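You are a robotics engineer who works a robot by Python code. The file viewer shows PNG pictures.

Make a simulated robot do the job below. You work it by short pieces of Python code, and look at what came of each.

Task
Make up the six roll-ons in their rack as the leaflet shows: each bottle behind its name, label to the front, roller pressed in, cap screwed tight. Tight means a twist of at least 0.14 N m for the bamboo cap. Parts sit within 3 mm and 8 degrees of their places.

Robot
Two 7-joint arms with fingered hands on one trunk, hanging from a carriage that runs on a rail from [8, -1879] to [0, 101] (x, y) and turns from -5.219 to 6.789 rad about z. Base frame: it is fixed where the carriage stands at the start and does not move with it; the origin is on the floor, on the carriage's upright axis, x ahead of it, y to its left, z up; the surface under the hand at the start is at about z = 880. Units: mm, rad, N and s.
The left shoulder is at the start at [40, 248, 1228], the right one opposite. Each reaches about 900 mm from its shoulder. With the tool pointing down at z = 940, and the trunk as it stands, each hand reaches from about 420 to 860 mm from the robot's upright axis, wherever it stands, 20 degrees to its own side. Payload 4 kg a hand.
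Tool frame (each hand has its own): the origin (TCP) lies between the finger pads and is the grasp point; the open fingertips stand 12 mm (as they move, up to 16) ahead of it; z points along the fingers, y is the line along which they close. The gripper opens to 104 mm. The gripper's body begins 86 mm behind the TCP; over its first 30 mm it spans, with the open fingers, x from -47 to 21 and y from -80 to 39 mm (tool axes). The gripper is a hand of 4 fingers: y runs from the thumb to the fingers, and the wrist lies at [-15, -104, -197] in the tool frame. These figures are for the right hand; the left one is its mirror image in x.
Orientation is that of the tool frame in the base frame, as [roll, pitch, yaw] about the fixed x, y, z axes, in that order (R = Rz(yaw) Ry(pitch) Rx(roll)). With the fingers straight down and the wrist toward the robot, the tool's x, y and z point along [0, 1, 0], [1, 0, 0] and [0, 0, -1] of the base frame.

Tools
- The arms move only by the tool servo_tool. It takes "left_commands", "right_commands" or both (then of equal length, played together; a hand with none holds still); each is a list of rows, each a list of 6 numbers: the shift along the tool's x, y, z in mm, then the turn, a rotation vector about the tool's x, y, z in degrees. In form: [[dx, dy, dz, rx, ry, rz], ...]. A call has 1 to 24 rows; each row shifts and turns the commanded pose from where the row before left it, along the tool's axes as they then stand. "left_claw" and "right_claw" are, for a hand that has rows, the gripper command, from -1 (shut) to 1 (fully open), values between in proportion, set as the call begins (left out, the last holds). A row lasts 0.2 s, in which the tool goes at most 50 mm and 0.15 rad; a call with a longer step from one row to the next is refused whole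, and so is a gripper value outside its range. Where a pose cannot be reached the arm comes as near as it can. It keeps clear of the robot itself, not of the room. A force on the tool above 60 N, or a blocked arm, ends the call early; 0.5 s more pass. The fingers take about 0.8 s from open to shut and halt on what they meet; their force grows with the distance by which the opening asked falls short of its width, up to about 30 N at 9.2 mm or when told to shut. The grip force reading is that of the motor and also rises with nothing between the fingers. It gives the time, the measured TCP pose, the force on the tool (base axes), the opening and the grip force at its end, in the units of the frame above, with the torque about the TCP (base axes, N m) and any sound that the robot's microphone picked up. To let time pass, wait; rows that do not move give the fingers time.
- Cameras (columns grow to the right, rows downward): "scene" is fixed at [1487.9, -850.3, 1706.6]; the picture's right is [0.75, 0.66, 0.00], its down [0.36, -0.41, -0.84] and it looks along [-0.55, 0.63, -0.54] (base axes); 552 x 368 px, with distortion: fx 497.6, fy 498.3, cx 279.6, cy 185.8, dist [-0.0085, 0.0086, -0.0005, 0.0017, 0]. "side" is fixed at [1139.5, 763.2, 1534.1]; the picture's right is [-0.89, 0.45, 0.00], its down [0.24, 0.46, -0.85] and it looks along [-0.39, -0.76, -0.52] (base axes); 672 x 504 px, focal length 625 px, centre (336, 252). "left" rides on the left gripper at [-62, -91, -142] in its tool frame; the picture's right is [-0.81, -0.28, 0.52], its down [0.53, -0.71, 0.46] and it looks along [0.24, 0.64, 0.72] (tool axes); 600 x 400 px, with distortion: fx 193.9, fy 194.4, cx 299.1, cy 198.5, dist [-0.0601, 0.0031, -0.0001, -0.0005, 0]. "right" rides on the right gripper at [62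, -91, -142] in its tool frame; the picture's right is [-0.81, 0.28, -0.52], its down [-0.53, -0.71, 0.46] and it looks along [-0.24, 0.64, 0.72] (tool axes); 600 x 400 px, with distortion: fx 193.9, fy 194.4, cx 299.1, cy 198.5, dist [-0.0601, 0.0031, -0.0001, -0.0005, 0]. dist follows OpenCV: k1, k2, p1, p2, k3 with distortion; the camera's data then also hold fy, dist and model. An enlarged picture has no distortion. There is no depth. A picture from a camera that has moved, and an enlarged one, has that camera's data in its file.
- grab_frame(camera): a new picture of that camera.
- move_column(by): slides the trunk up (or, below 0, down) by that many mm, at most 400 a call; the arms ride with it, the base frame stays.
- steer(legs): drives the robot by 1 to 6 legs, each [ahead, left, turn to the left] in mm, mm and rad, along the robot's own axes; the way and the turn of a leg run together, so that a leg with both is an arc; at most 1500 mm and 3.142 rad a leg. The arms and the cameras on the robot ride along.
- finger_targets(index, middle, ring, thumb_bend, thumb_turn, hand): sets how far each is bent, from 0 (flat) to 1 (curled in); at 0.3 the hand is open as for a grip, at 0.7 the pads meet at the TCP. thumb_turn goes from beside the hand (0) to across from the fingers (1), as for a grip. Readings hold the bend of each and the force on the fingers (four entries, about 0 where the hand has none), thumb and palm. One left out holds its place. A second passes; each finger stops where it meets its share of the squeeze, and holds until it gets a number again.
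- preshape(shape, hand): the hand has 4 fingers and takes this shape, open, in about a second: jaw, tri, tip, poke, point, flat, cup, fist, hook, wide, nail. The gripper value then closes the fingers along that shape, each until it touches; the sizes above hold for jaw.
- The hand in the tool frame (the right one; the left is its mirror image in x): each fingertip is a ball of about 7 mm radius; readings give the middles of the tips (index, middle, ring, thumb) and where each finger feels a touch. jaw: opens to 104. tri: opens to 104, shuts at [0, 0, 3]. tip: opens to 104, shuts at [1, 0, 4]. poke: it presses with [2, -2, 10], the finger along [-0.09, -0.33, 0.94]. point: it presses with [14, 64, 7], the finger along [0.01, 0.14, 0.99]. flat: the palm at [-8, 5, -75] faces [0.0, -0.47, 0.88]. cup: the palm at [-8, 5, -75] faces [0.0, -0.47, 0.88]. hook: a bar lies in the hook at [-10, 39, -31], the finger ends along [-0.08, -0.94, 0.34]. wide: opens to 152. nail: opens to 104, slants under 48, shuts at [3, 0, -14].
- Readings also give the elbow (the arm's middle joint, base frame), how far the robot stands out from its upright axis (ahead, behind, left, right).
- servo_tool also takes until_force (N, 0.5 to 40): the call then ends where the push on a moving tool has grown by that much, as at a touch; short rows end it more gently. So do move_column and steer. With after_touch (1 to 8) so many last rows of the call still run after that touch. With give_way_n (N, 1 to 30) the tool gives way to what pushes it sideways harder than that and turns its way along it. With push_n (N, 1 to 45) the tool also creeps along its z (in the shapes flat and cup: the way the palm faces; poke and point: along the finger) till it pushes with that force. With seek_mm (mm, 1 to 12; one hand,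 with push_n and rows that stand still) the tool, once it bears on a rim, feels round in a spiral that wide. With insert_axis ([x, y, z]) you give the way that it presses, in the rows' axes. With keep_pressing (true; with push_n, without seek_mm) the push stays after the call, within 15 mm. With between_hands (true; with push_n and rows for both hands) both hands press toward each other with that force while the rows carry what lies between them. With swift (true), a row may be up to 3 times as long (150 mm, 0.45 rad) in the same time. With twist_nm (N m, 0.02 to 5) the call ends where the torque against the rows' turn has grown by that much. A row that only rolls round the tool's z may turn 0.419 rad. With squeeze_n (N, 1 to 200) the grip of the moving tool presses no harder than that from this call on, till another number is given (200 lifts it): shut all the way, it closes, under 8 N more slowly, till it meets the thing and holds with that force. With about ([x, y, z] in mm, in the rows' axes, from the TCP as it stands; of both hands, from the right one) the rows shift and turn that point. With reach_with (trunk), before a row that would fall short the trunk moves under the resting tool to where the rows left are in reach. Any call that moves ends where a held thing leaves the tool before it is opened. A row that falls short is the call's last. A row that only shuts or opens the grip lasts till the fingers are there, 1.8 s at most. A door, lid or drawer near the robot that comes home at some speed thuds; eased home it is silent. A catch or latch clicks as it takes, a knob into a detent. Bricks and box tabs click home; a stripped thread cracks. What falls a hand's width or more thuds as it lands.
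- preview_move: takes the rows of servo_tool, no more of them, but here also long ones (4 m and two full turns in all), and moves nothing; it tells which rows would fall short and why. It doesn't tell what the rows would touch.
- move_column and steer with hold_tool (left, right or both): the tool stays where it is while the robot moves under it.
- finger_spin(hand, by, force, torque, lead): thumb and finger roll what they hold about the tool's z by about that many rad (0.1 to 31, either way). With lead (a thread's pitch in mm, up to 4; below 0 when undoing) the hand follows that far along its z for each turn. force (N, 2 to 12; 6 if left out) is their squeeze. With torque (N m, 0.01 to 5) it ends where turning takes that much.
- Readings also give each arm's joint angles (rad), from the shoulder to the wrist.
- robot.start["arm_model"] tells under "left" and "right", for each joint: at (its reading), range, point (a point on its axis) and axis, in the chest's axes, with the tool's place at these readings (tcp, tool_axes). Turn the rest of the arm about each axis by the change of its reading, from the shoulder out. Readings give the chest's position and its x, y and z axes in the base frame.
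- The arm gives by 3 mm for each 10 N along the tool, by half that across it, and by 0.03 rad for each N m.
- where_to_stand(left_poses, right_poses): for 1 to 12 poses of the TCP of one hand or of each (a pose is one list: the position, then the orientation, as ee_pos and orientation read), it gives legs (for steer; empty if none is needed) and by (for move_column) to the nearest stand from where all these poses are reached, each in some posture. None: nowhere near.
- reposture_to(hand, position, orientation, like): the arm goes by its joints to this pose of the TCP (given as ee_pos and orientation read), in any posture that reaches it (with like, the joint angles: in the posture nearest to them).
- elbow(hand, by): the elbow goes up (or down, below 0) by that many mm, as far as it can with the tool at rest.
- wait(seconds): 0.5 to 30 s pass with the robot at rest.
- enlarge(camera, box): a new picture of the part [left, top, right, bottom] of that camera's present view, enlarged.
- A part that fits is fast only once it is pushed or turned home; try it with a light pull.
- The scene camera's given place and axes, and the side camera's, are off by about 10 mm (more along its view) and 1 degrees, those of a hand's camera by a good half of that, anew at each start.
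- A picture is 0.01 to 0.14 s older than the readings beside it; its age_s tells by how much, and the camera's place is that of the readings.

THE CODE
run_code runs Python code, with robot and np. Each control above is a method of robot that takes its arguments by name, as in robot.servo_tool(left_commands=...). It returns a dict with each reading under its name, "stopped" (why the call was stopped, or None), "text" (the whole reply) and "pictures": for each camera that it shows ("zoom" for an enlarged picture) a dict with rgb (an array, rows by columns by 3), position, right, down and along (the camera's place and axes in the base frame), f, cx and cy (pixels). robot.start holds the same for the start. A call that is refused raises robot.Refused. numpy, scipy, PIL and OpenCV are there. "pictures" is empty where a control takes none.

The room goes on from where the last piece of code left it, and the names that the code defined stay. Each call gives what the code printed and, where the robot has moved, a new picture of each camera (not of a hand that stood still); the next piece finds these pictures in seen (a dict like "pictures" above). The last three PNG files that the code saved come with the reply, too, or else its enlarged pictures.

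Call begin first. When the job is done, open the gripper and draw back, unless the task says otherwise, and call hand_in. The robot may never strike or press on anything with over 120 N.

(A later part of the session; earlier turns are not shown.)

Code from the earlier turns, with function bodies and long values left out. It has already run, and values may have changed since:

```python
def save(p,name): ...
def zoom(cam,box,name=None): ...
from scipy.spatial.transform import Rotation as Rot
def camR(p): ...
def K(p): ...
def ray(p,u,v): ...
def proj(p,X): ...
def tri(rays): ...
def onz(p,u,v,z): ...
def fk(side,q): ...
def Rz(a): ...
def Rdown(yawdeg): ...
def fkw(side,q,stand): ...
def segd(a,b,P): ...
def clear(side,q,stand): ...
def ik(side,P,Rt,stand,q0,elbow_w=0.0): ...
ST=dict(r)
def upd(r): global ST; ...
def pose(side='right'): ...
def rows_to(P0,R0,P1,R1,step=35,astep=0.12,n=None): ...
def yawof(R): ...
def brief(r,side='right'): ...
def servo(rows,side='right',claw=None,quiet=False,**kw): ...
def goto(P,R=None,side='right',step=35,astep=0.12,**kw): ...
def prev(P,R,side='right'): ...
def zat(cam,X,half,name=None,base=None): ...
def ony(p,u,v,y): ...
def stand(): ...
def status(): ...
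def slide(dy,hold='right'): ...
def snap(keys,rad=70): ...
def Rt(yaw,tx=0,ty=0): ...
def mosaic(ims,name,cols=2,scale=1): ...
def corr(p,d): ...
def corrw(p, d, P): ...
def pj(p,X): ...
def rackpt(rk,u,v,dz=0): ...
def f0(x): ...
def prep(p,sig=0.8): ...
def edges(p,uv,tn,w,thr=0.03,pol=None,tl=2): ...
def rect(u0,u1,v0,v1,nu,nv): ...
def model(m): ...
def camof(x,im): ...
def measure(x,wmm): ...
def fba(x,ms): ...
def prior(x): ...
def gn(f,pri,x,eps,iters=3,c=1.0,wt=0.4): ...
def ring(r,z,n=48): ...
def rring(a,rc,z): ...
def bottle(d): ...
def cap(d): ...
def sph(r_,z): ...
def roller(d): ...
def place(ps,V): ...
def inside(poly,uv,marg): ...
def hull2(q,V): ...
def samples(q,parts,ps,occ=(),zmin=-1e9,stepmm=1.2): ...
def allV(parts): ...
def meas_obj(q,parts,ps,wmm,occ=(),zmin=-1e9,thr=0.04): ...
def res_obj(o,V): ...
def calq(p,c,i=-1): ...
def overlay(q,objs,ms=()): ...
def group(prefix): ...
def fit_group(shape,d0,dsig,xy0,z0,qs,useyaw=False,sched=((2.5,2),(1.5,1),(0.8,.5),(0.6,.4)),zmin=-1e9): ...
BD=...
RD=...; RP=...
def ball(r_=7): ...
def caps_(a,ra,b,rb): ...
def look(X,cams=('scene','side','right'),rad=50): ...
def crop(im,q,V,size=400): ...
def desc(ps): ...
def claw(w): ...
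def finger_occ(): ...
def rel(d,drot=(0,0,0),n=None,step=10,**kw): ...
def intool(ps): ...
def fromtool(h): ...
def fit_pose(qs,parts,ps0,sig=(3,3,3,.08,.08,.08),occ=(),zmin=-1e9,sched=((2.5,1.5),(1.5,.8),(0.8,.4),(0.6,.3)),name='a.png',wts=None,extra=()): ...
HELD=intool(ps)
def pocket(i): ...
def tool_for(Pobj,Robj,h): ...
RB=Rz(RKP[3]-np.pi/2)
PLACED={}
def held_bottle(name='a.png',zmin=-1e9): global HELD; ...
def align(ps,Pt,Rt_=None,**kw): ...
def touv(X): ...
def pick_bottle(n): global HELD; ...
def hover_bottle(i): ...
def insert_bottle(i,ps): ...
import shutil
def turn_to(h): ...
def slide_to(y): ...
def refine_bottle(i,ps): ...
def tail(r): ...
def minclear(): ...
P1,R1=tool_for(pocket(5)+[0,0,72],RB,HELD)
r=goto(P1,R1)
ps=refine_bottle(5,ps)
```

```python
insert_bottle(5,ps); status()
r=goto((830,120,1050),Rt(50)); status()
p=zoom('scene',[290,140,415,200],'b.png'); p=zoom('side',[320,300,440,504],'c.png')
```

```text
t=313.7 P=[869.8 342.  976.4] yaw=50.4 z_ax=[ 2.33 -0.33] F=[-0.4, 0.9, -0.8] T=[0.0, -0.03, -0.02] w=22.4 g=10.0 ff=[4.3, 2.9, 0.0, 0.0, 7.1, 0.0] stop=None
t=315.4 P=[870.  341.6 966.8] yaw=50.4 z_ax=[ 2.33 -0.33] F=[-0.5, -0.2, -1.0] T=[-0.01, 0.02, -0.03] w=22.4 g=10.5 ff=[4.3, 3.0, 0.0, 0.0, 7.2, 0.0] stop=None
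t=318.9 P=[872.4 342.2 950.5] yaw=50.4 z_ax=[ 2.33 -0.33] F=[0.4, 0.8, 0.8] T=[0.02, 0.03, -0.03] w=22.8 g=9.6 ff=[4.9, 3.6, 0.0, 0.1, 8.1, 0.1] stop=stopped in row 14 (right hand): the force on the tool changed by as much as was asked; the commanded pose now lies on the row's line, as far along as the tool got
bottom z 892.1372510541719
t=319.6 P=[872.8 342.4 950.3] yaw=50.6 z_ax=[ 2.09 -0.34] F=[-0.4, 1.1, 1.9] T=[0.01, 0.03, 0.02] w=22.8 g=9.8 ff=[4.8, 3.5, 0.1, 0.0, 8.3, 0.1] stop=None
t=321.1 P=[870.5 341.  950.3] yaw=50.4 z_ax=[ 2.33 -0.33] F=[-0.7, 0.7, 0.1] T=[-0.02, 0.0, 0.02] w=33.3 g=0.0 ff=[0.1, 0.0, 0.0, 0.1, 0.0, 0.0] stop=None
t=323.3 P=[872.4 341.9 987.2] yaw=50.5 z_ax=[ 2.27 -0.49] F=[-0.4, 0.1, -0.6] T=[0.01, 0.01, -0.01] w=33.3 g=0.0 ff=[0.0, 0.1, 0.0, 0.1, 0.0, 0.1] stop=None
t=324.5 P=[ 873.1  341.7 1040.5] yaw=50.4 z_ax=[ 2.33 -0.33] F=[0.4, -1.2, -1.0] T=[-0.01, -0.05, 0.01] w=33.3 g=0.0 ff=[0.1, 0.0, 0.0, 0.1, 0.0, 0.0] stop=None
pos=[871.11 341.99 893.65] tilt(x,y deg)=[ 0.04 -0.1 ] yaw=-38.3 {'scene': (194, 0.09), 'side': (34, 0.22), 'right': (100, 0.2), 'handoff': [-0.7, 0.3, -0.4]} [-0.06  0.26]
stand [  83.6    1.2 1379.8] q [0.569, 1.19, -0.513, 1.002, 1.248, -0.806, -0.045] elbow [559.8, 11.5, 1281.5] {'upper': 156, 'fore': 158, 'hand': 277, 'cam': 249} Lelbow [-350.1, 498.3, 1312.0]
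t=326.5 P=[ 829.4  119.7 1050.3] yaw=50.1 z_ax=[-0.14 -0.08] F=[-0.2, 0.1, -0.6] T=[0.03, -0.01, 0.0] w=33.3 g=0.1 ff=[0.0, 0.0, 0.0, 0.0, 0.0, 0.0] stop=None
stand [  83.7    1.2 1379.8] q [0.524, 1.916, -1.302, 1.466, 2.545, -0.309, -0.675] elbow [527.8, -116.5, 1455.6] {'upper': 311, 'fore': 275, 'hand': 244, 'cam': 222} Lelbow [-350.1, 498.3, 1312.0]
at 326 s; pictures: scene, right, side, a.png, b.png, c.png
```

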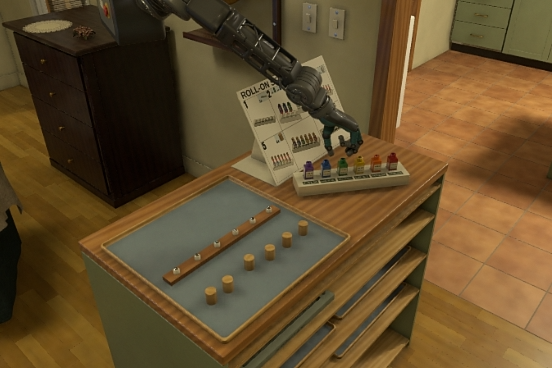

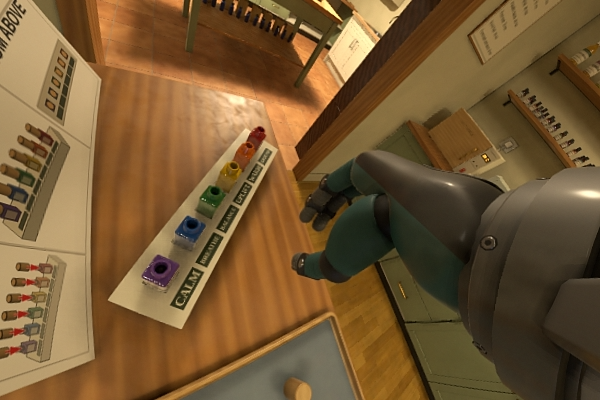

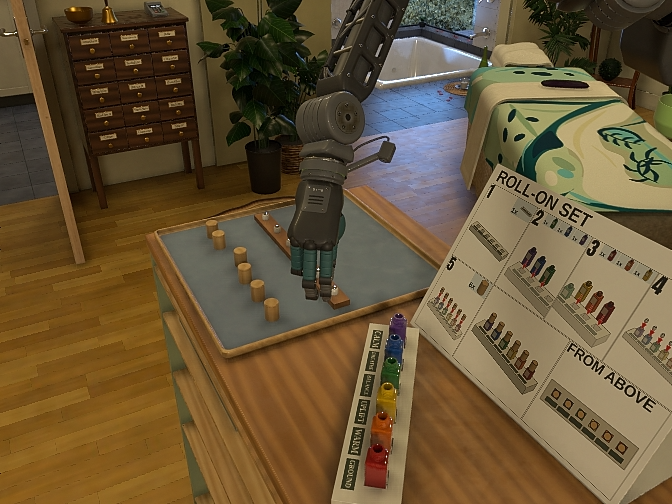

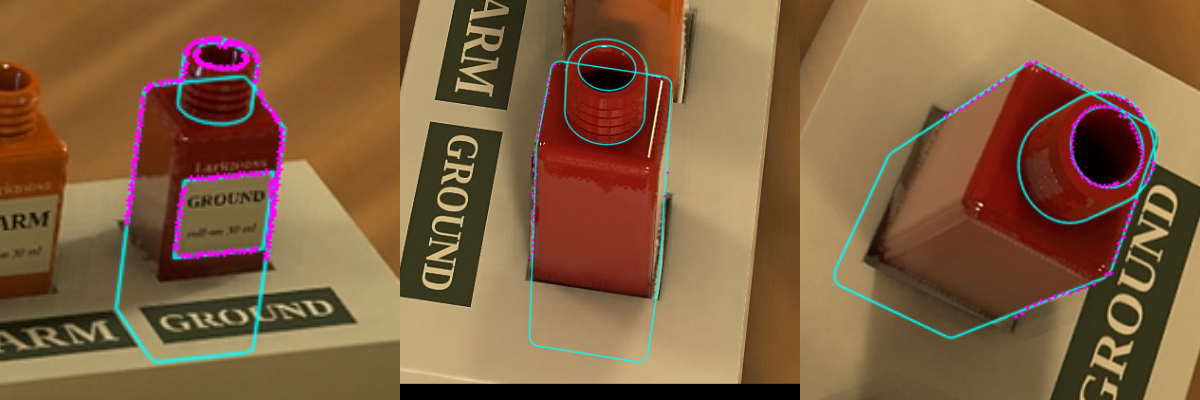

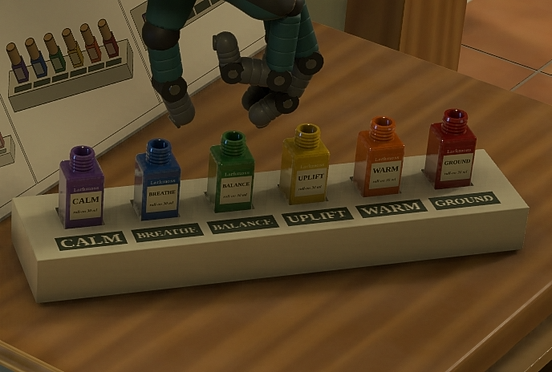

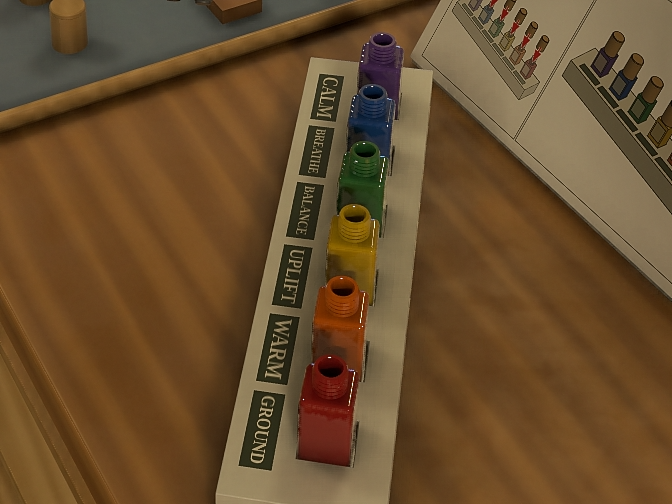

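```python
def slide_to(y):
    for k in range(3):
        d=y-stand()[0]
        if abs(d)<8: break
        r=slide(d); tail(r)
p=zoom('scene',[290,50,350,110],'b.png')
r=goto((780,20,1050),Rt(55)); turn_to(0.75); slide_to(-20)
r=upd(robot.move_column(by=-50,hold_tool='right')); status()
RPARTS=roller(RD)
b=RP[5]
r=goto((b[0],b[1],960),Rt(75),claw=claw(27)); status()
r=goto((b[0],b[1],932),Rt(75),step=10); print(r['right_fingertips'])
qs=look(b[:3]+[0,0,8],cams=('right',),rad=30)
ps,info=fit_pose(qs,RPARTS,b,sig=(2,2,.05,1e-4,1e-4,1e-4),occ=finger_occ()); P,R=pose(); print('offset',ps[:3]-P,info)
```

```text
t=327.9 P=[ 780.4   20.  1050.7] yaw=54.8 z_ax=[-0.04  0.14] F=[-0.3, 0.5, -0.5] T=[0.03, 0.01, -0.01] w=33.3 g=0.1 ff=[0.1, 0.0, 0.0, 0.0, 0.0, 0.0] stop=None
stand [  82.8     0.75 1382.4 ] q [0.955, 1.471, -1.257, 1.428, 1.817, -0.653, -0.421] elbow [455.0, -263.6, 1354.1] {'upper': 365, 'fore': 287, 'hand': 208, 'cam': 204} Lelbow [-135.1, 609.4, 1313.3]
t=334.6 P=[ 781.1   19.9 1050.2] yaw=55.0 z_ax=[-0.07  0.09] F=[0.7, -0.5, 0.4] T=[-0.02, -0.01, 0.0] w=33.3 g=0.0 ff=[0.1, 0.1, 0.0, 0.0, 0.1, 0.0] stop=None
stand [ -18.2     0.75 1381.4 ] q [1.031, 1.258, -1.239, 1.384, 1.541, -0.719, -0.152] elbow [485.4, -313.6, 1326.2] {'upper': 402, 'fore': 292, 'hand': 207, 'cam': 202} Lelbow [-135.4, 508.2, 1313.8]
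>> 
stand [ -17.9     0.75 1334.3 ] q [1.098, 1.295, -1.211, 1.433, 1.536, -0.815, -0.126] elbow [485.8, -322.6, 1290.8] {'upper': 387, 'fore': 291, 'hand': 208, 'cam': 202} Lelbow [-138.2, 508.4, 1265.6]
t=337.4 P=[722.9 -49.4 957.4] yaw=74.9 z_ax=[0.33 0.12] F=[0.5, 0.7, 1.3] T=[0.0, 0.01, 0.01] w=26.5 g=0.0 ff=[0.1, 0.1, 0.0, 0.0, 0.1, 0.0] stop=None
stand [ -17.9     0.75 1334.2 ] q [0.826, 1.428, -1.215, 1.473, 2.011, -0.658, -0.843] elbow [461.3, -362.3, 1291.3] {'upper': 407, 'fore': 294, 'hand': 159, 'cam': 216} Lelbow [-138.2, 508.4, 1265.6]
t=338.6 P=[726.9 -50.9 934. ] yaw=74.8 z_ax=[-0.07 -0.25] F=[-0.8, 0.1, 0.5] T=[0.03, -0.01, -0.02] w=27.2 g=0.1 ff=[0.1, 0.0, 0.0, 0.0, 0.1, 0.0] stop=None
[[8.4, 20.9, 3.8], [-9.0, 20.2, 4.2], [-24.8, -6.3, -55.7], [-0.1, -22.5, 3.1]]
offset [ -0.55   1.38 -35.82] {'right': (39, 0.04), 'handoff': [0.0, 0.0, 0.0]}
at 339 s; pictures: scene, right, left, side, b.png, a.png
```

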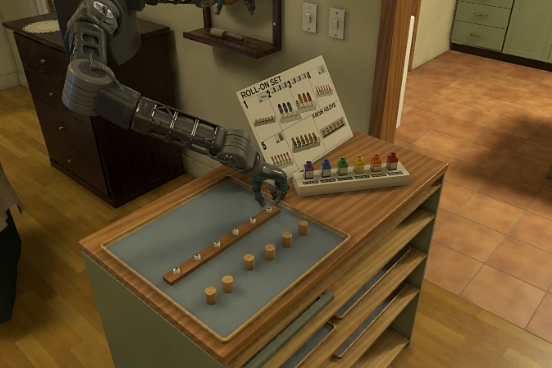

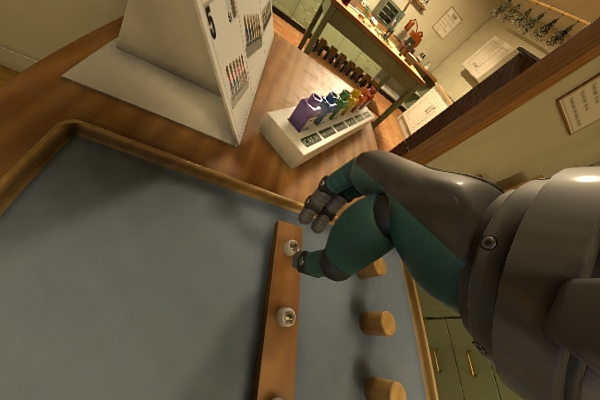

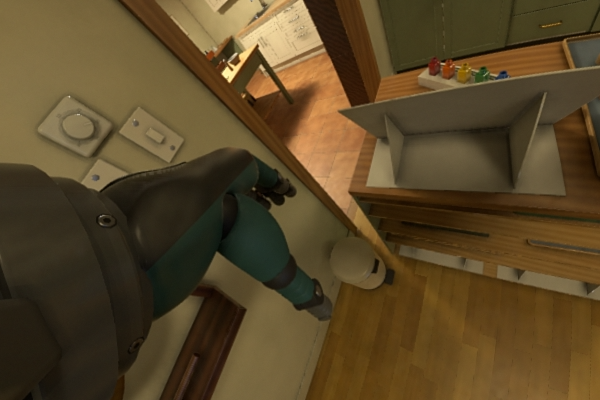

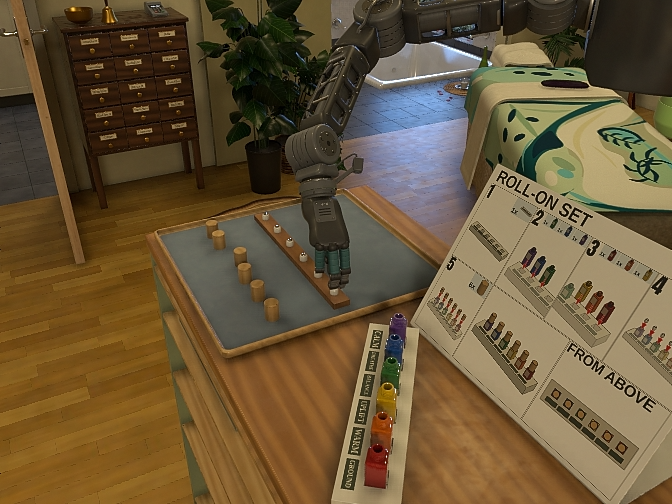

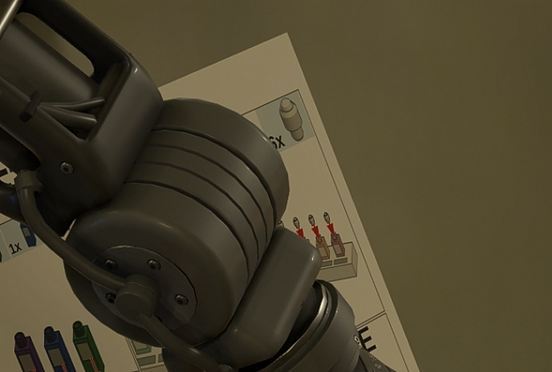

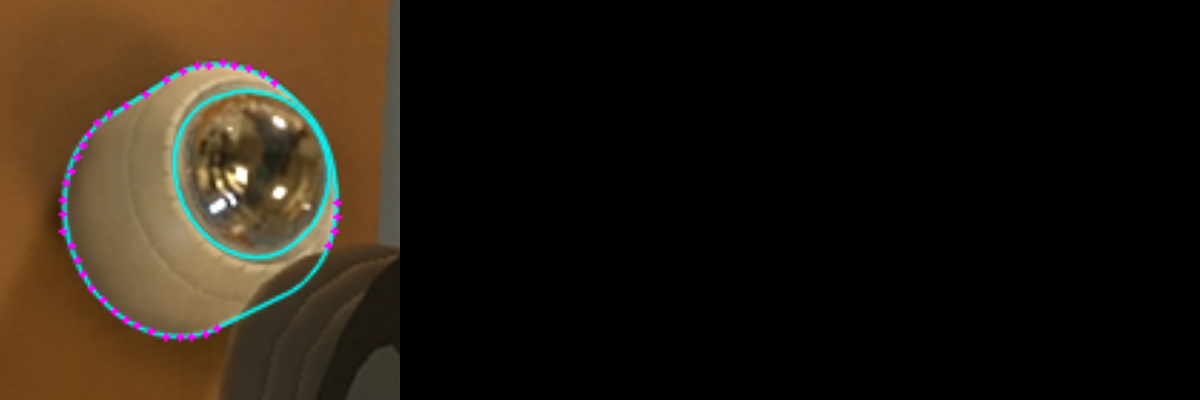

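```python
P,R=pose(); d=ps[:3]-P-R[:,1]*1.0
r=rel([d[0],d[1],0],n=2); r=rel([0,0,-19],n=6,until_force=2); assert not r['stopped']
r=rel([0,0,-9],n=12,until_force=1.5)
qs=look(b[:3]+[0,0,8],cams=('right',),rad=30)
ps,info=fit_pose(qs,RPARTS,b,sig=(2,2,.05,1e-4,1e-4,1e-4),occ=finger_occ(),name=None); print(intool(ps)[0],info)
r=rel([0,0,0.8],n=1)
r=servo([[0]*6]*3,claw=-1,squeeze_n=7); print(r['right_fingertips'],r.get('right_touch'))
qs=look(b[:3]+[0,0,8],rad=30); mosaic([crop(overlay(q,[]),q,place(b,allV(RPARTS)*2)) for q in qs.values()],'a.png',cols=3)
```

```text
t=339.0 P=[725.1 -50.1 933.1] yaw=74.8 z_ax=[-0.07 -0.25] F=[0.0, 0.2, 0.1] T=[0.0, -0.01, -0.03] w=27.2 g=0.0 ff=[0.0, 0.1, 0.0, 0.0, 0.0, 0.1] stop=None
t=340.5 P=[724.6 -49.5 914.6] yaw=74.8 z_ax=[-0.07 -0.25] F=[-0.4, -0.2, 0.1] T=[-0.01, 0.03, 0.01] w=27.2 g=0.1 ff=[0.0, 0.0, 0.1, 0.0, 0.0, 0.0] stop=None
t=343.2 P=[724.6 -49.9 909.8] yaw=74.8 z_ax=[-0.07 -0.25] F=[0.1, 0.8, 0.6] T=[0.02, 0.0, -0.02] w=27.3 g=0.0 ff=[0.3, 0.2, 0.0, 0.0, 0.1, 0.0] stop=stopped in row 11 (right hand): the force on the tool changed by as much as was asked; the commanded pose now lies on the row's line, as far along as the tool got
[ 0.14  0.7  11.61] {'right': (46, 0.09), 'handoff': [-0.0, 0.0, 0.0]}
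t=343.4 P=[724.6 -49.9 909.8] yaw=74.8 z_ax=[-0.07 -0.25] F=[-0.6, 0.3, -0.2] T=[0.04, 0.0, -0.01] w=27.3 g=0.1 ff=[0.2, 0.2, 0.0, 0.0, 0.1, 0.0] stop=None
t=344.5 P=[725.5 -49.5 910.3] yaw=74.8 z_ax=[-0.07 -0.25] F=[-0.5, -0.4, 0.4] T=[0.02, -0.03, -0.01] w=5.6 g=2.4 ff=[0.5, 0.6, 0.0, 0.0, 1.0, 0.1] stop=None
[[8.8, 8.8, 4.8], [-8.9, 8.1, 5.1], [-24.8, -6.3, -55.7], [-0.4, -15.5, 2.3]] [[5.4, 2.5, 5.6], [-6.4, 3.5, 5.0], None, [-0.3, -10.5, 5.4]]
at 345 s; pictures: scene, right, side, a.png
```

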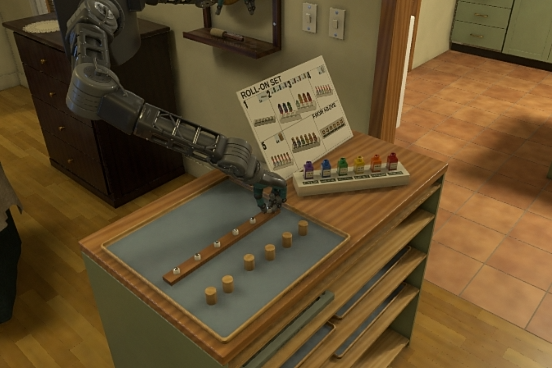

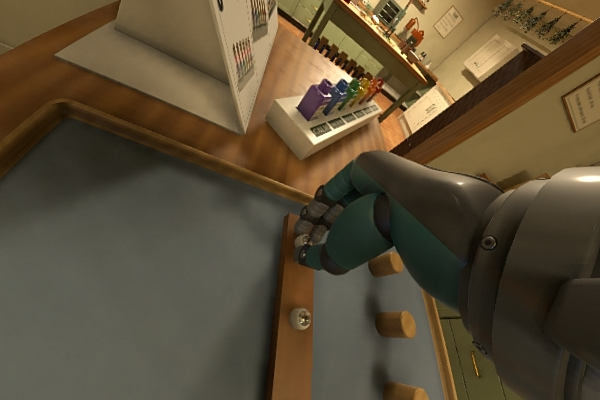

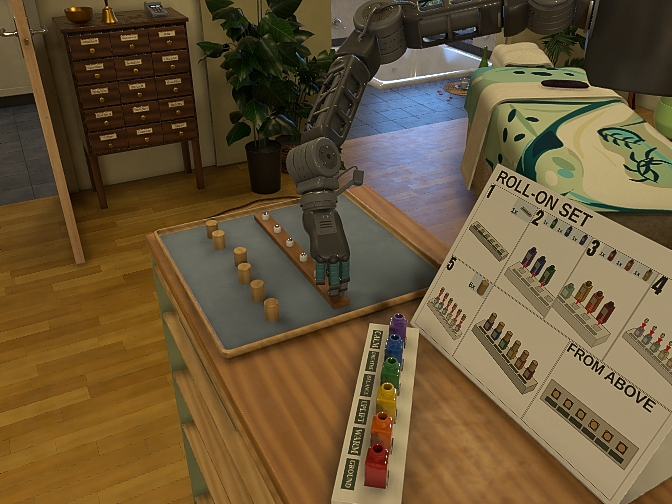

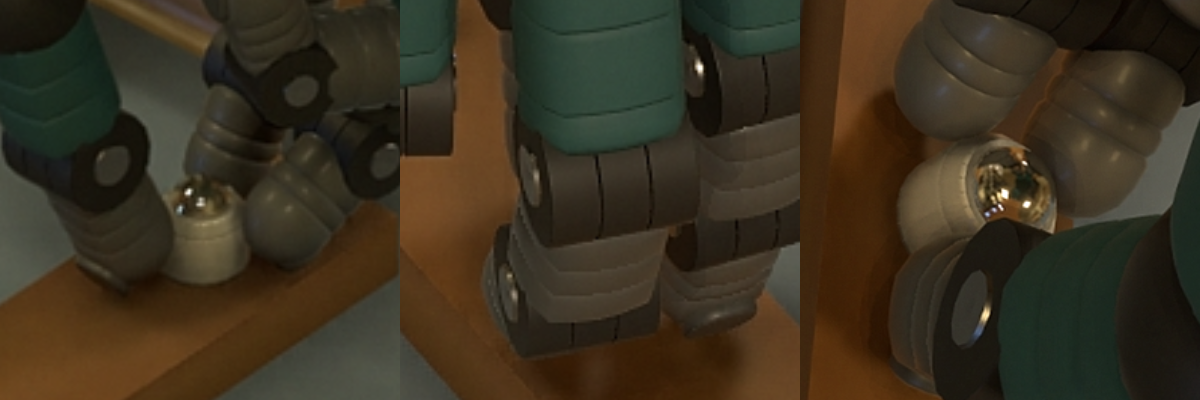

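```python
r=upd(robot.wait(seconds=1.0)); brief(r); print(r['right_fingertips'],r.get('right_touch'))
qs=look(b[:3]+[0,0,8],rad=30)
ps,info=fit_pose({k:qs[k] for k in ('scene','right')},RPARTS,b,sig=(2,2,1,.1,.1,1e-4),occ=(),name='a.png'); print(desc(ps),info,b[:3])
ps4,info=fit_pose({k:qs[k] for k in ('scene',)},RPARTS,RP[4],sig=(2,2,.05,1e-4,1e-4,1e-4),occ=(),name='b.png'); print(desc(ps4),info,RP[4][:3])
```

```text
t=345.5 P=[725.4 -49.8 910.2] yaw=74.8 z_ax=[-0.07 -0.25] F=[-0.3, -0.8, 1.0] T=[0.01, 0.02, -0.05] w=6.1 g=5.2 ff=[2.2, 4.8, 0.1, 0.0, 5.3, 0.1] stop=None
[[9.4, 8.9, 3.6], [-8.2, 8.5, 3.1], [-25.0, -6.6, -62.4], [0.4, -13.9, 2.8]] [[3.9, 5.2, 4.2], [-5.6, 4.2, 4.2], None, [1.1, -8.3, 3.4]]
pos=[724.98 -49.43 898.31] tilt(x,y deg)=[-0.08 -0.64] yaw=-0.0 {'scene': (37, 0.1), 'right': (22, 0.39), 'handoff': [-0.0, -0.2, -0.1]} [724.91 -49.76 898.18]
pos=[ 725.07 -113.85  898.18] tilt(x,y deg)=[-0.  0.] yaw=0.0 {'scene': (51, 0.05), 'handoff': [0.0, 0.0, 0.0]} [ 725.12 -113.76  898.18]
at 346 s; pictures: scene, side, a.png, b.png
```

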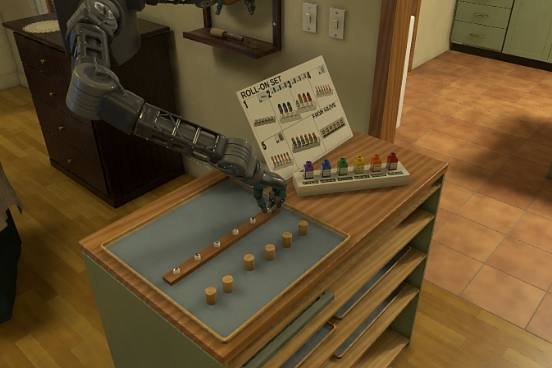

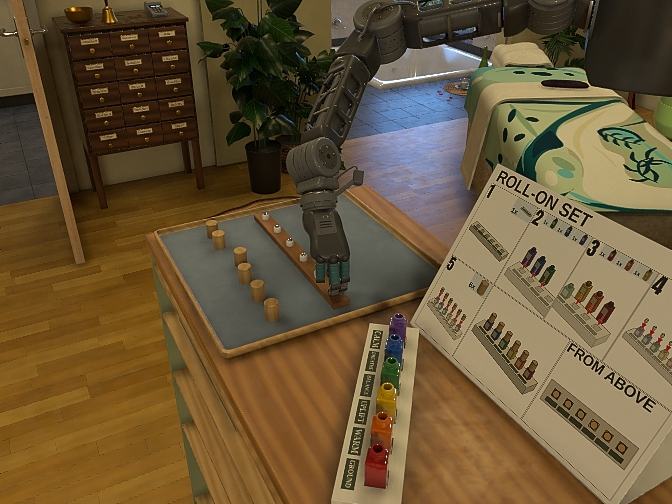

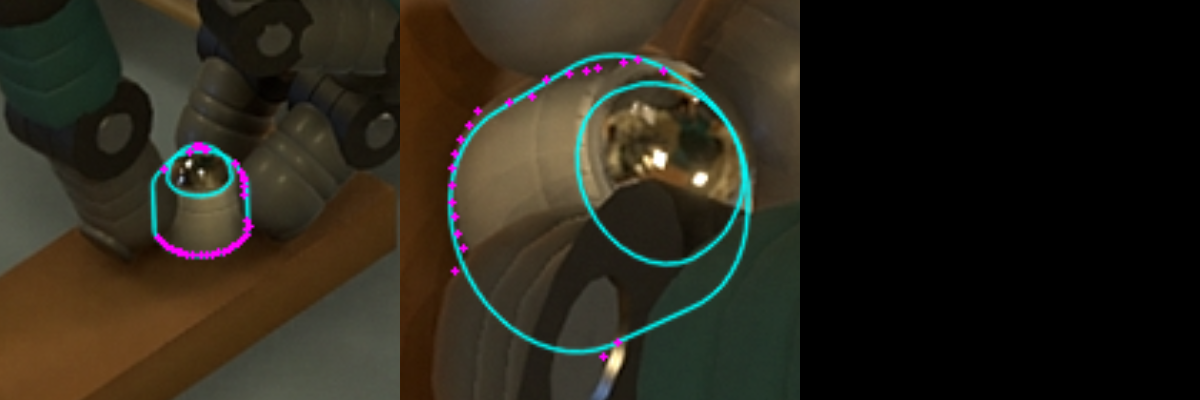

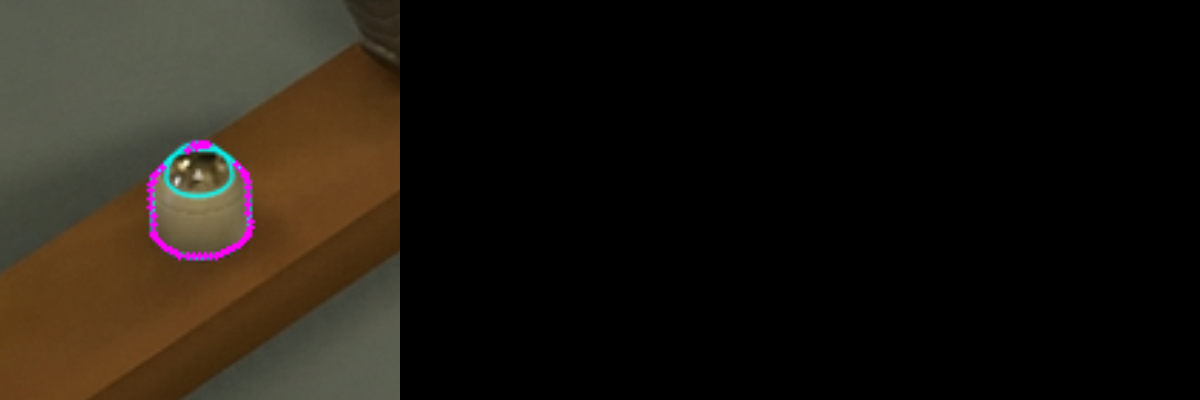

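```python
HELD=intool(ps)
r=rel([0,0,14],n=7); r=rel([0,0,30],n=4); print(r['right_fingertips'],r.get('right_touch'))
ps0=fromtool(HELD); qs=look(ps0[:3]+[0,0,3],rad=25)
mosaic([crop(overlay(q,[]),q,place(ps0,allV(RPARTS)*2-[0,0,12])) for q in qs.values()]+[crop(overlay(q,[(RPARTS,ps0)]),q,place(ps0,allV(RPARTS)*2-[0,0,12])) for q in qs.values()],'a.png',cols=3)
```

```text
t=347.3 P=[724.5 -49.5 924. ] yaw=74.8 z_ax=[-0.07 -0.25] F=[0.6, -0.5, -1.5] T=[0.04, 0.03, -0.01] w=6.4 g=5.2 ff=[1.9, 4.4, 0.0, 0.0, 5.1, 0.0] stop=None
t=348.6 P=[725.4 -49.8 953.1] yaw=74.8 z_ax=[-0.07 -0.25] F=[0.4, 0.8, 0.3] T=[0.0, -0.01, -0.01] w=4.2 g=5.4 ff=[1.4, 5.1, 0.1, 0.0, 4.9, 0.1] stop=None
[[9.1, 6.9, 4.4], [-8.6, 8.0, 4.2], [-25.1, -5.1, -63.9], [-0.1, -13.6, 2.5]] [[3.2, 3.9, 5.2], [-6.3, 3.7, 5.1], None, [-0.7, -8.0, 4.6]]
at 349 s; pictures: scene, right, side, a.png
```

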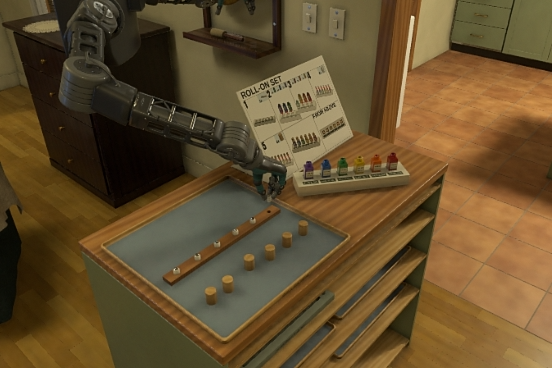

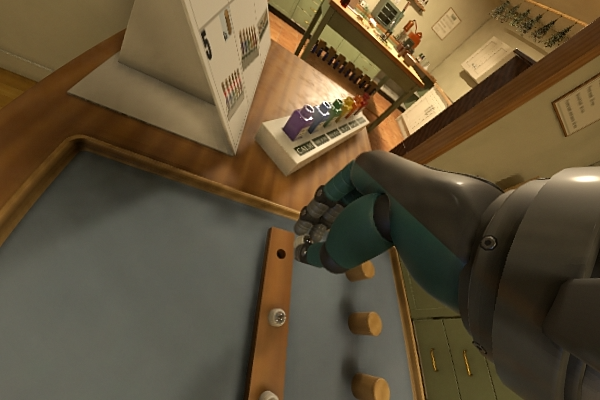

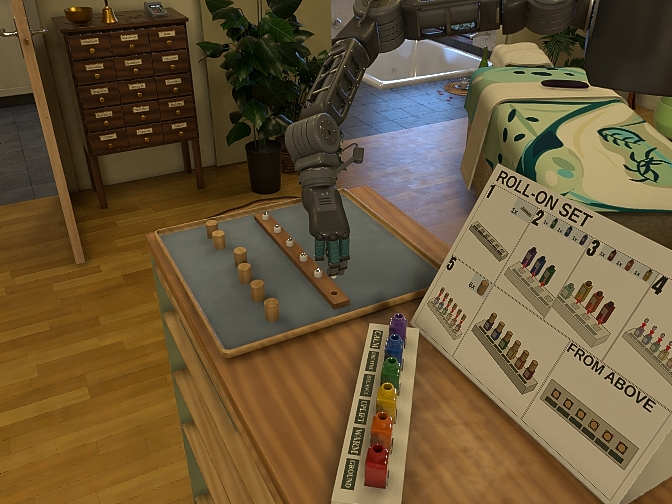

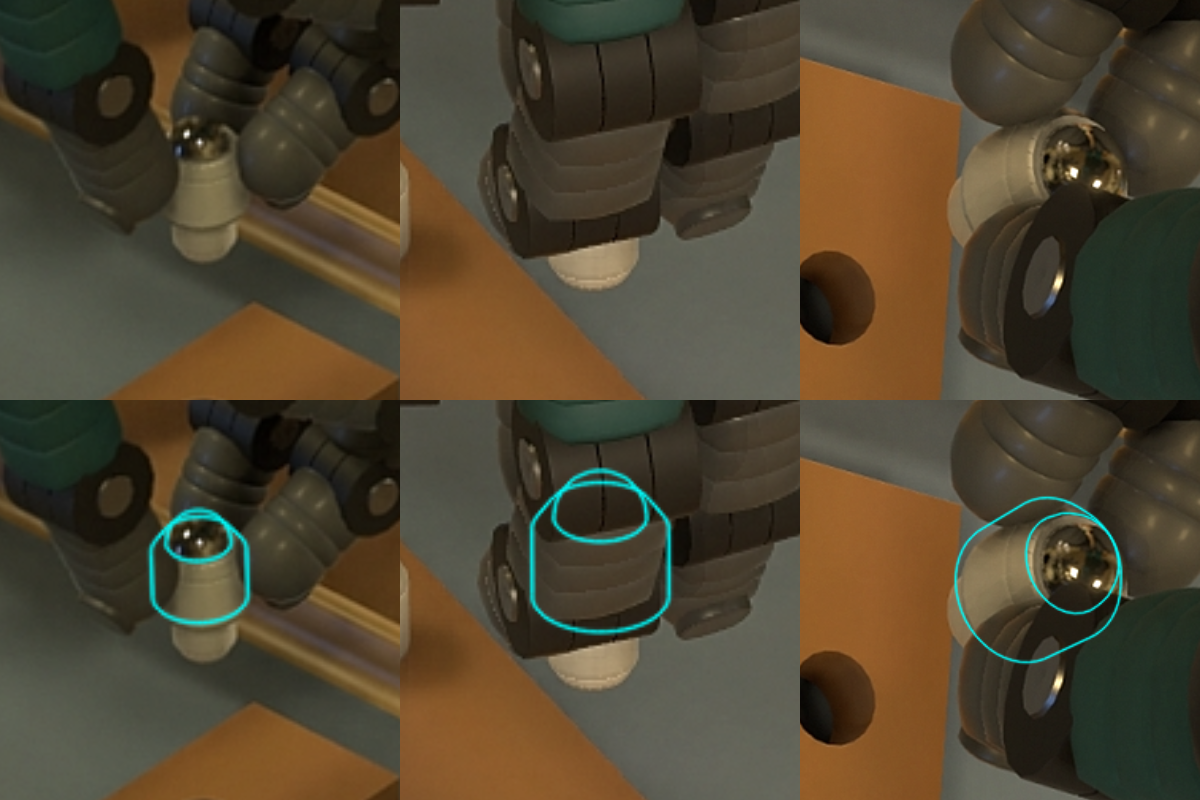

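```python
def roller2(d):
    rp,Lp,ch,chz=d
    return roller(RD)+[('hull',np.r_[ring(rp,0),ring(rp,-Lp+chz),ring(rp-ch,-Lp)])]
def tight_occ():
    P,R=pose(); T=np.array(ST['right_fingertips'],float); o=[]
    for k in range(2):
        t=T[k]; d=t+[0,15,-13]; p=t+[0,26,-38]
        o+=[caps_(t,6.2,d,8.5),caps_(d,8.5,p,10)]
    t=T[3]; ip=t+[0,-8,-25]; mcp=np.array([0,t[1]*0.4-27,-60.])
    o+=[caps_(t,7.2,ip,10.5),caps_(ip,11,mcp,13)]
    return [P+v@R.T for v in o]
def occ_for(q,cen,occ):
    """only fingers whose tip lies nearer to the camera than the thing"""
    out=[]; dv=cen-q['position']; dv/=np.linalg.norm(dv)
    for V in occ:
        if (V[:26].mean(0)-cen)@dv<3: out.append(V)
    return out
def fit_small(qs,parts,ps0,sig=(2,2,2,.1,.1,1e-4),name='a.png',zmin=-1e9,occ=None,extra=(),sched=((2,1.0),(1.2,.6),(0.7,.35),(0.5,.25)),dims=None):
    ps0=np.array(ps0,float); R0=Rot.from_rotvec(ps0[3:]); occ=tight_occ() if occ is None else occ
    def mk(d): Rn=Rot.from_rotvec(d[3:6])*R0; return np.r_[ps0[:3]+d[:3],Rn.as_rotvec()]
    nd=0 if dims is None else len(dims[1]); d=np.zeros(9+nd); wts={'scene':1,'side':1,'right':0.7}
    sg=np.r_[sig,[0.7 if len(qs)>1 else 1e-3]*3,[] if dims is None else dims[2]]
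    def pt(d): return parts if dims is None else dims[0](dims[1]+d[9:])
    def sh(k,d): return np.r_[d[6:9],0,0,0] if k=='right' else 0
    cen=place(ps0,allV(pt(d))).mean(0)
    for wmm,c in sched:
        ms={k:meas_obj(q,pt(d),mk(d)+sh(k,d),wmm,occ_for(q,cen,occ),zmin,thr=0.05) for k,q in qs.items()}; ms={k:v for k,v in ms.items() if v is not None}
        def f(d):
            V0=allV(pt(d)); return np.concatenate([res_obj(o,place(mk(d)+sh(k,d),V0))*wts[k] for k,o in ms.items()])
        d,J=gn(f,lambda d:d/sg,d,np.array([.01]*3+[1e-4]*3+[.01]*(3+nd)),3,c*.5,2.5)
    ps=mk(d); V0=allV(pt(d)); V=place(ps,V0)
    info={k:(len(o[1]),round(float(np.median(abs(res_obj(o,place(ps+sh(k,d),V0))))),2)) for k,o in ms.items()}; info['handoff']=d[6:9].round(1).tolist()
    if nd: info['dims']=dims[1]+d[9:]
    if name: mosaic([crop(overlay(q,[(pt(d),ps+sh(k,d))]+list(extra),ms.values()),q,np.r_[V,V+[0,0,-8]]) for k,q in qs.items()],name,cols=3)
    return ps,info
ps,info=fit_small(qs,None,ps0,dims=(roller2,np.array([4.9,9,1.3,1.5]),[.5,1.5,.5,.7])); print(desc(ps),info); print(intool(ps))
```

```text
pos=[725.68 -49.44 939.71] tilt(x,y deg)=[-1.64  2.21] yaw=0.0 {'scene': (42, 0.03), 'side': (30, 0.05), 'right': (15, 0.04), 'handoff': [0.1, -0.0, 0.0], 'dims': array([4.95, 8.13, 1.14, 1.73])}
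(array([-0.17,  0.48, 13.38]), array([[-0.96,  0.26,  0.04],
       [ 0.26,  0.96,  0.03],
       [-0.03,  0.03, -1.  ]]))
at 349 s; pictures: a.png
```

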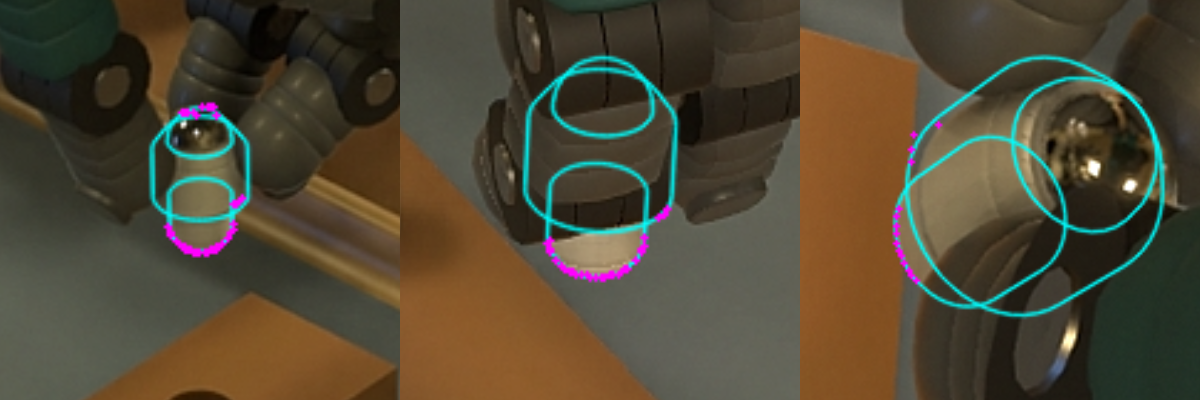

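```python
R2=roller2([4.95,8.3,1.14,1.73]); HELD=intool(ps)
def mouth(i): return place(PLACED[i],np.array([[0,0,BD[4]]]))[0]
def plugtip(ps): return place(ps,np.array([[0,0,-8.3]]))[0]
def held_roller(name='a.png',zmin=-1e9):
    global HELD
    ps0=fromtool(HELD); qs=look(ps0[:3],rad=25); ps,info=fit_small(qs,R2,ps0,sig=(1.5,1.5,1.5,.05,.05,1e-4),name=name,zmin=zmin)
    print(desc(ps),info); HELD=intool(ps); print('   in tool',HELD[0],'tilt',np.degrees(HELD[1][:2,2])); return ps
r=rel([0,0,60],step=20); M=mouth(0); print(M)
r=goto((735,50,1013),Rt(58)); r=goto((M[0],M[1],1012),Rt(55)); status()
r=goto((M[0],M[1],996),Rt(55),step=8); print(r['right_fingertips'])
ps=held_roller(); print('tip err',plugtip(ps)-M)
```

```text
t=350.0 P=[ 725.1  -51.  1014. ] yaw=75.0 z_ax=[-0.41 -0.22] F=[-0.8, 0.1, 0.3] T=[-0.01, -0.05, 0.01] w=6.0 g=6.9 ff=[2.1, 6.3, 0.0, 0.0, 6.6, 0.0] stop=None
[712.15 137.17 966.73]
t=351.3 P=[ 735.8   52.  1015.2] yaw=58.2 z_ax=[0.27 0.01] F=[0.2, 0.1, -0.5] T=[-0.01, -0.01, 0.01] w=6.0 g=6.8 ff=[2.0, 6.2, 0.0, 0.0, 6.5, 0.0] stop=None
t=352.3 P=[ 711.7  136.8 1009.2] yaw=55.1 z_ax=[-0.16 -0.14] F=[0.8, -0.1, -0.5] T=[0.01, 0.04, -0.02] w=6.2 g=6.8 ff=[2.3, 5.9, 0.1, 0.0, 6.8, 0.0] stop=None
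stand [ -18.4     0.75 1331.2 ] q [1.059, 1.089, -1.218, 1.541, 1.175, -0.833, 0.283] elbow [498.8, -265.9, 1253.6] {'upper': 342, 'fore': 175, 'hand': 121, 'cam': 103} Lelbow [-133.2, 507.9, 1262.3]
t=353.1 P=[712.5 138.3 997.4] yaw=54.7 z_ax=[0.25 0.15] F=[0.5, 0.1, -0.4] T=[-0.01, 0.03, 0.01] w=6.2 g=7.0 ff=[2.2, 6.0, 0.1, 0.0, 6.7, 0.0] stop=None
[[9.2, 8.8, 3.8], [-8.6, 8.0, 4.2], [-24.4, -4.3, -64.9], [1.5, -13.9, 2.7]]
pos=[711.11 139.   983.59] tilt(x,y deg)=[-0.53 -0.44] yaw=-20.1 {'scene': (49, 0.16), 'side': (28, 0.04), 'right': (13, 0.55), 'handoff': [0.5, 0.0, 0.3]}
   in tool [ 1.57 -0.29 13.81] tilt [ 0.07 -0.4 ]
tip err [-0.96  1.89  8.55]
at 353 s; pictures: scene, right, side, a.png
```

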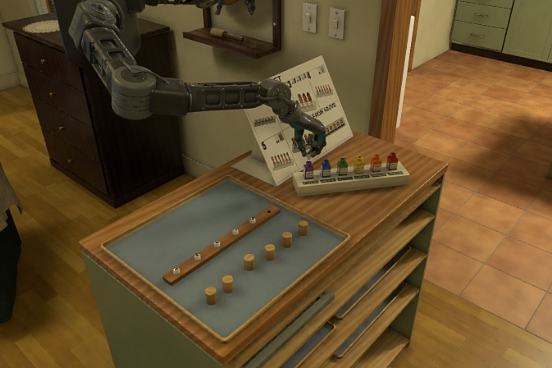

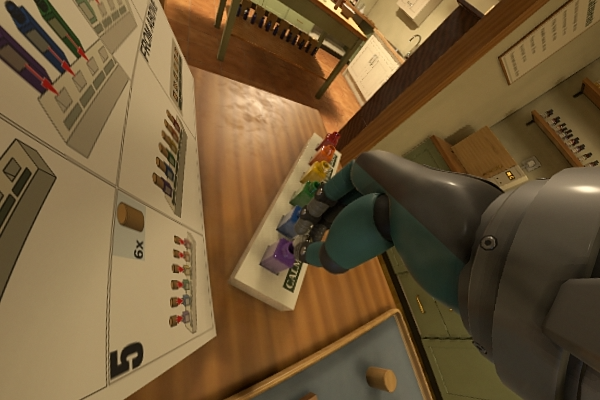

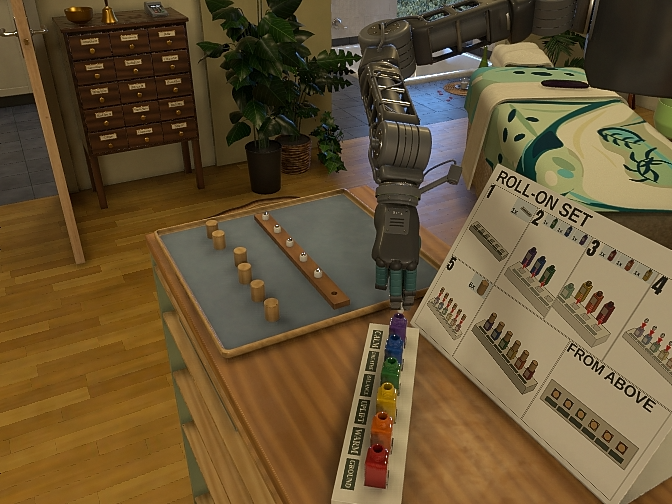

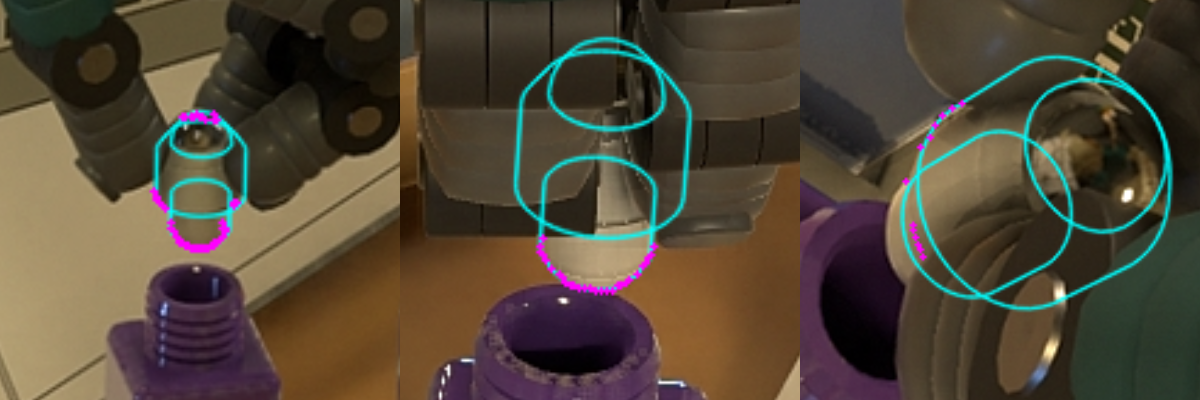

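```python
NECK=[('hull',np.r_[ring(BD[3],-10),ring(BD[3],-0.7),ring(BD[3]-.7,0)]),('curve',ring(BD[8],0),np.array([0,0,1.]))]
def fit_mouth(i,qs=None,name=None,occ=()):
    M=mouth(i); qs=qs or look(M,cams=('scene','side'))
    ps,info=fit_small(qs,NECK,np.r_[M,0,0,0],sig=(1.5,1.5,.3,1e-4,1e-4,1e-4),name=name,zmin=M[2]-7,occ=list(occ),sched=((1.2,.6),(0.7,.35),(0.5,.25)))
    return ps[:3],info
MO={}
for i in range(6):
    MO[i],info=fit_mouth(i,name='b.png' if i==0 else None); print(i,MO[i],MO[i]-mouth(i),info)
def held_roller(name='a.png',zmin=-1e9,cams=('scene','side')):
    global HELD
    ps0=fromtool(HELD); qs=look(ps0[:3],rad=25,cams=cams); ps,info=fit_small(qs,R2,ps0,sig=(1.5,1.5,1.5,.04,.04,1e-4),name=name,zmin=zmin)
    print(desc(ps),info); HELD=intool(ps); print('   in tool',HELD[0],'tilt',np.degrees(HELD[1][:2,2])); return ps
ps=held_roller(); e=MO[0]-plugtip(ps); print(e)
r=rel([e[0],e[1],e[2]+2.5],n=3); ps=held_roller(); e=MO[0]-plugtip(ps); print(e)
```

```text
0 [712.06 137.29 966.66] [-0.09  0.12 -0.07] {'scene': (78, 0.07), 'side': (76, 0.13), 'handoff': [0.0, 0.0, 0.0]}
1 [744.71 177.74 966.79] [-0.12  0.23 -0.19] {'scene': (78, 0.14), 'side': (81, 0.15), 'handoff': [0.0, 0.0, 0.0]}
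2 [775.63 218.81 966.77] [ 0.05  0.29 -0.23] {'scene': (81, 0.12), 'side': (71, 0.2), 'handoff': [0.0, 0.0, 0.0]}
3 [807.32 259.65 966.81] [-0.1   0.38 -0.14] {'scene': (78, 0.12), 'side': (73, 0.18), 'handoff': [0.0, 0.0, 0.0]}
4 [839.91 301.04 966.8 ] [-0.14  0.51 -0.3 ] {'scene': (80, 0.12), 'side': (79, 0.2), 'handoff': [0.0, 0.0, 0.0]}
5 [871.22 342.14 966.68] [ 0.06  0.28 -0.16] {'scene': (79, 0.16), 'side': (79, 0.21), 'handoff': [0.0, 0.0, 0.0]}
pos=[711.14 138.99 983.63] tilt(x,y deg)=[-0.23 -1.15] yaw=-20.1 {'scene': (50, 0.13), 'side': (28, 0.05), 'handoff': [0.0, 0.0, 0.0]}
   in tool [ 1.53 -0.29 13.77] tilt [-0.59 -0.81]
[ 0.88 -1.86 -8.67]
t=354.2 P=[713.6 134.8 990. ] yaw=54.7 z_ax=[0.25 0.15] F=[0.2, 0.8, -0.7] T=[-0.01, 0.03, -0.02] w=6.2 g=6.8 ff=[2.2, 6.1, 0.0, 0.1, 6.7, 0.1] stop=None
pos=[712.33 135.76 977.3 ] tilt(x,y deg)=[ 0.92 -1.1 ] yaw=-20.1 {'scene': (45, 0.06), 'side': (26, 0.03), 'handoff': [0.0, 0.0, 0.0]}
   in tool [ 1.61 -0.   12.69] tilt [-1.5 -0.1]
[-0.14  1.37 -2.35]
at 354 s; pictures: scene, right, side, b.png, a.png
```

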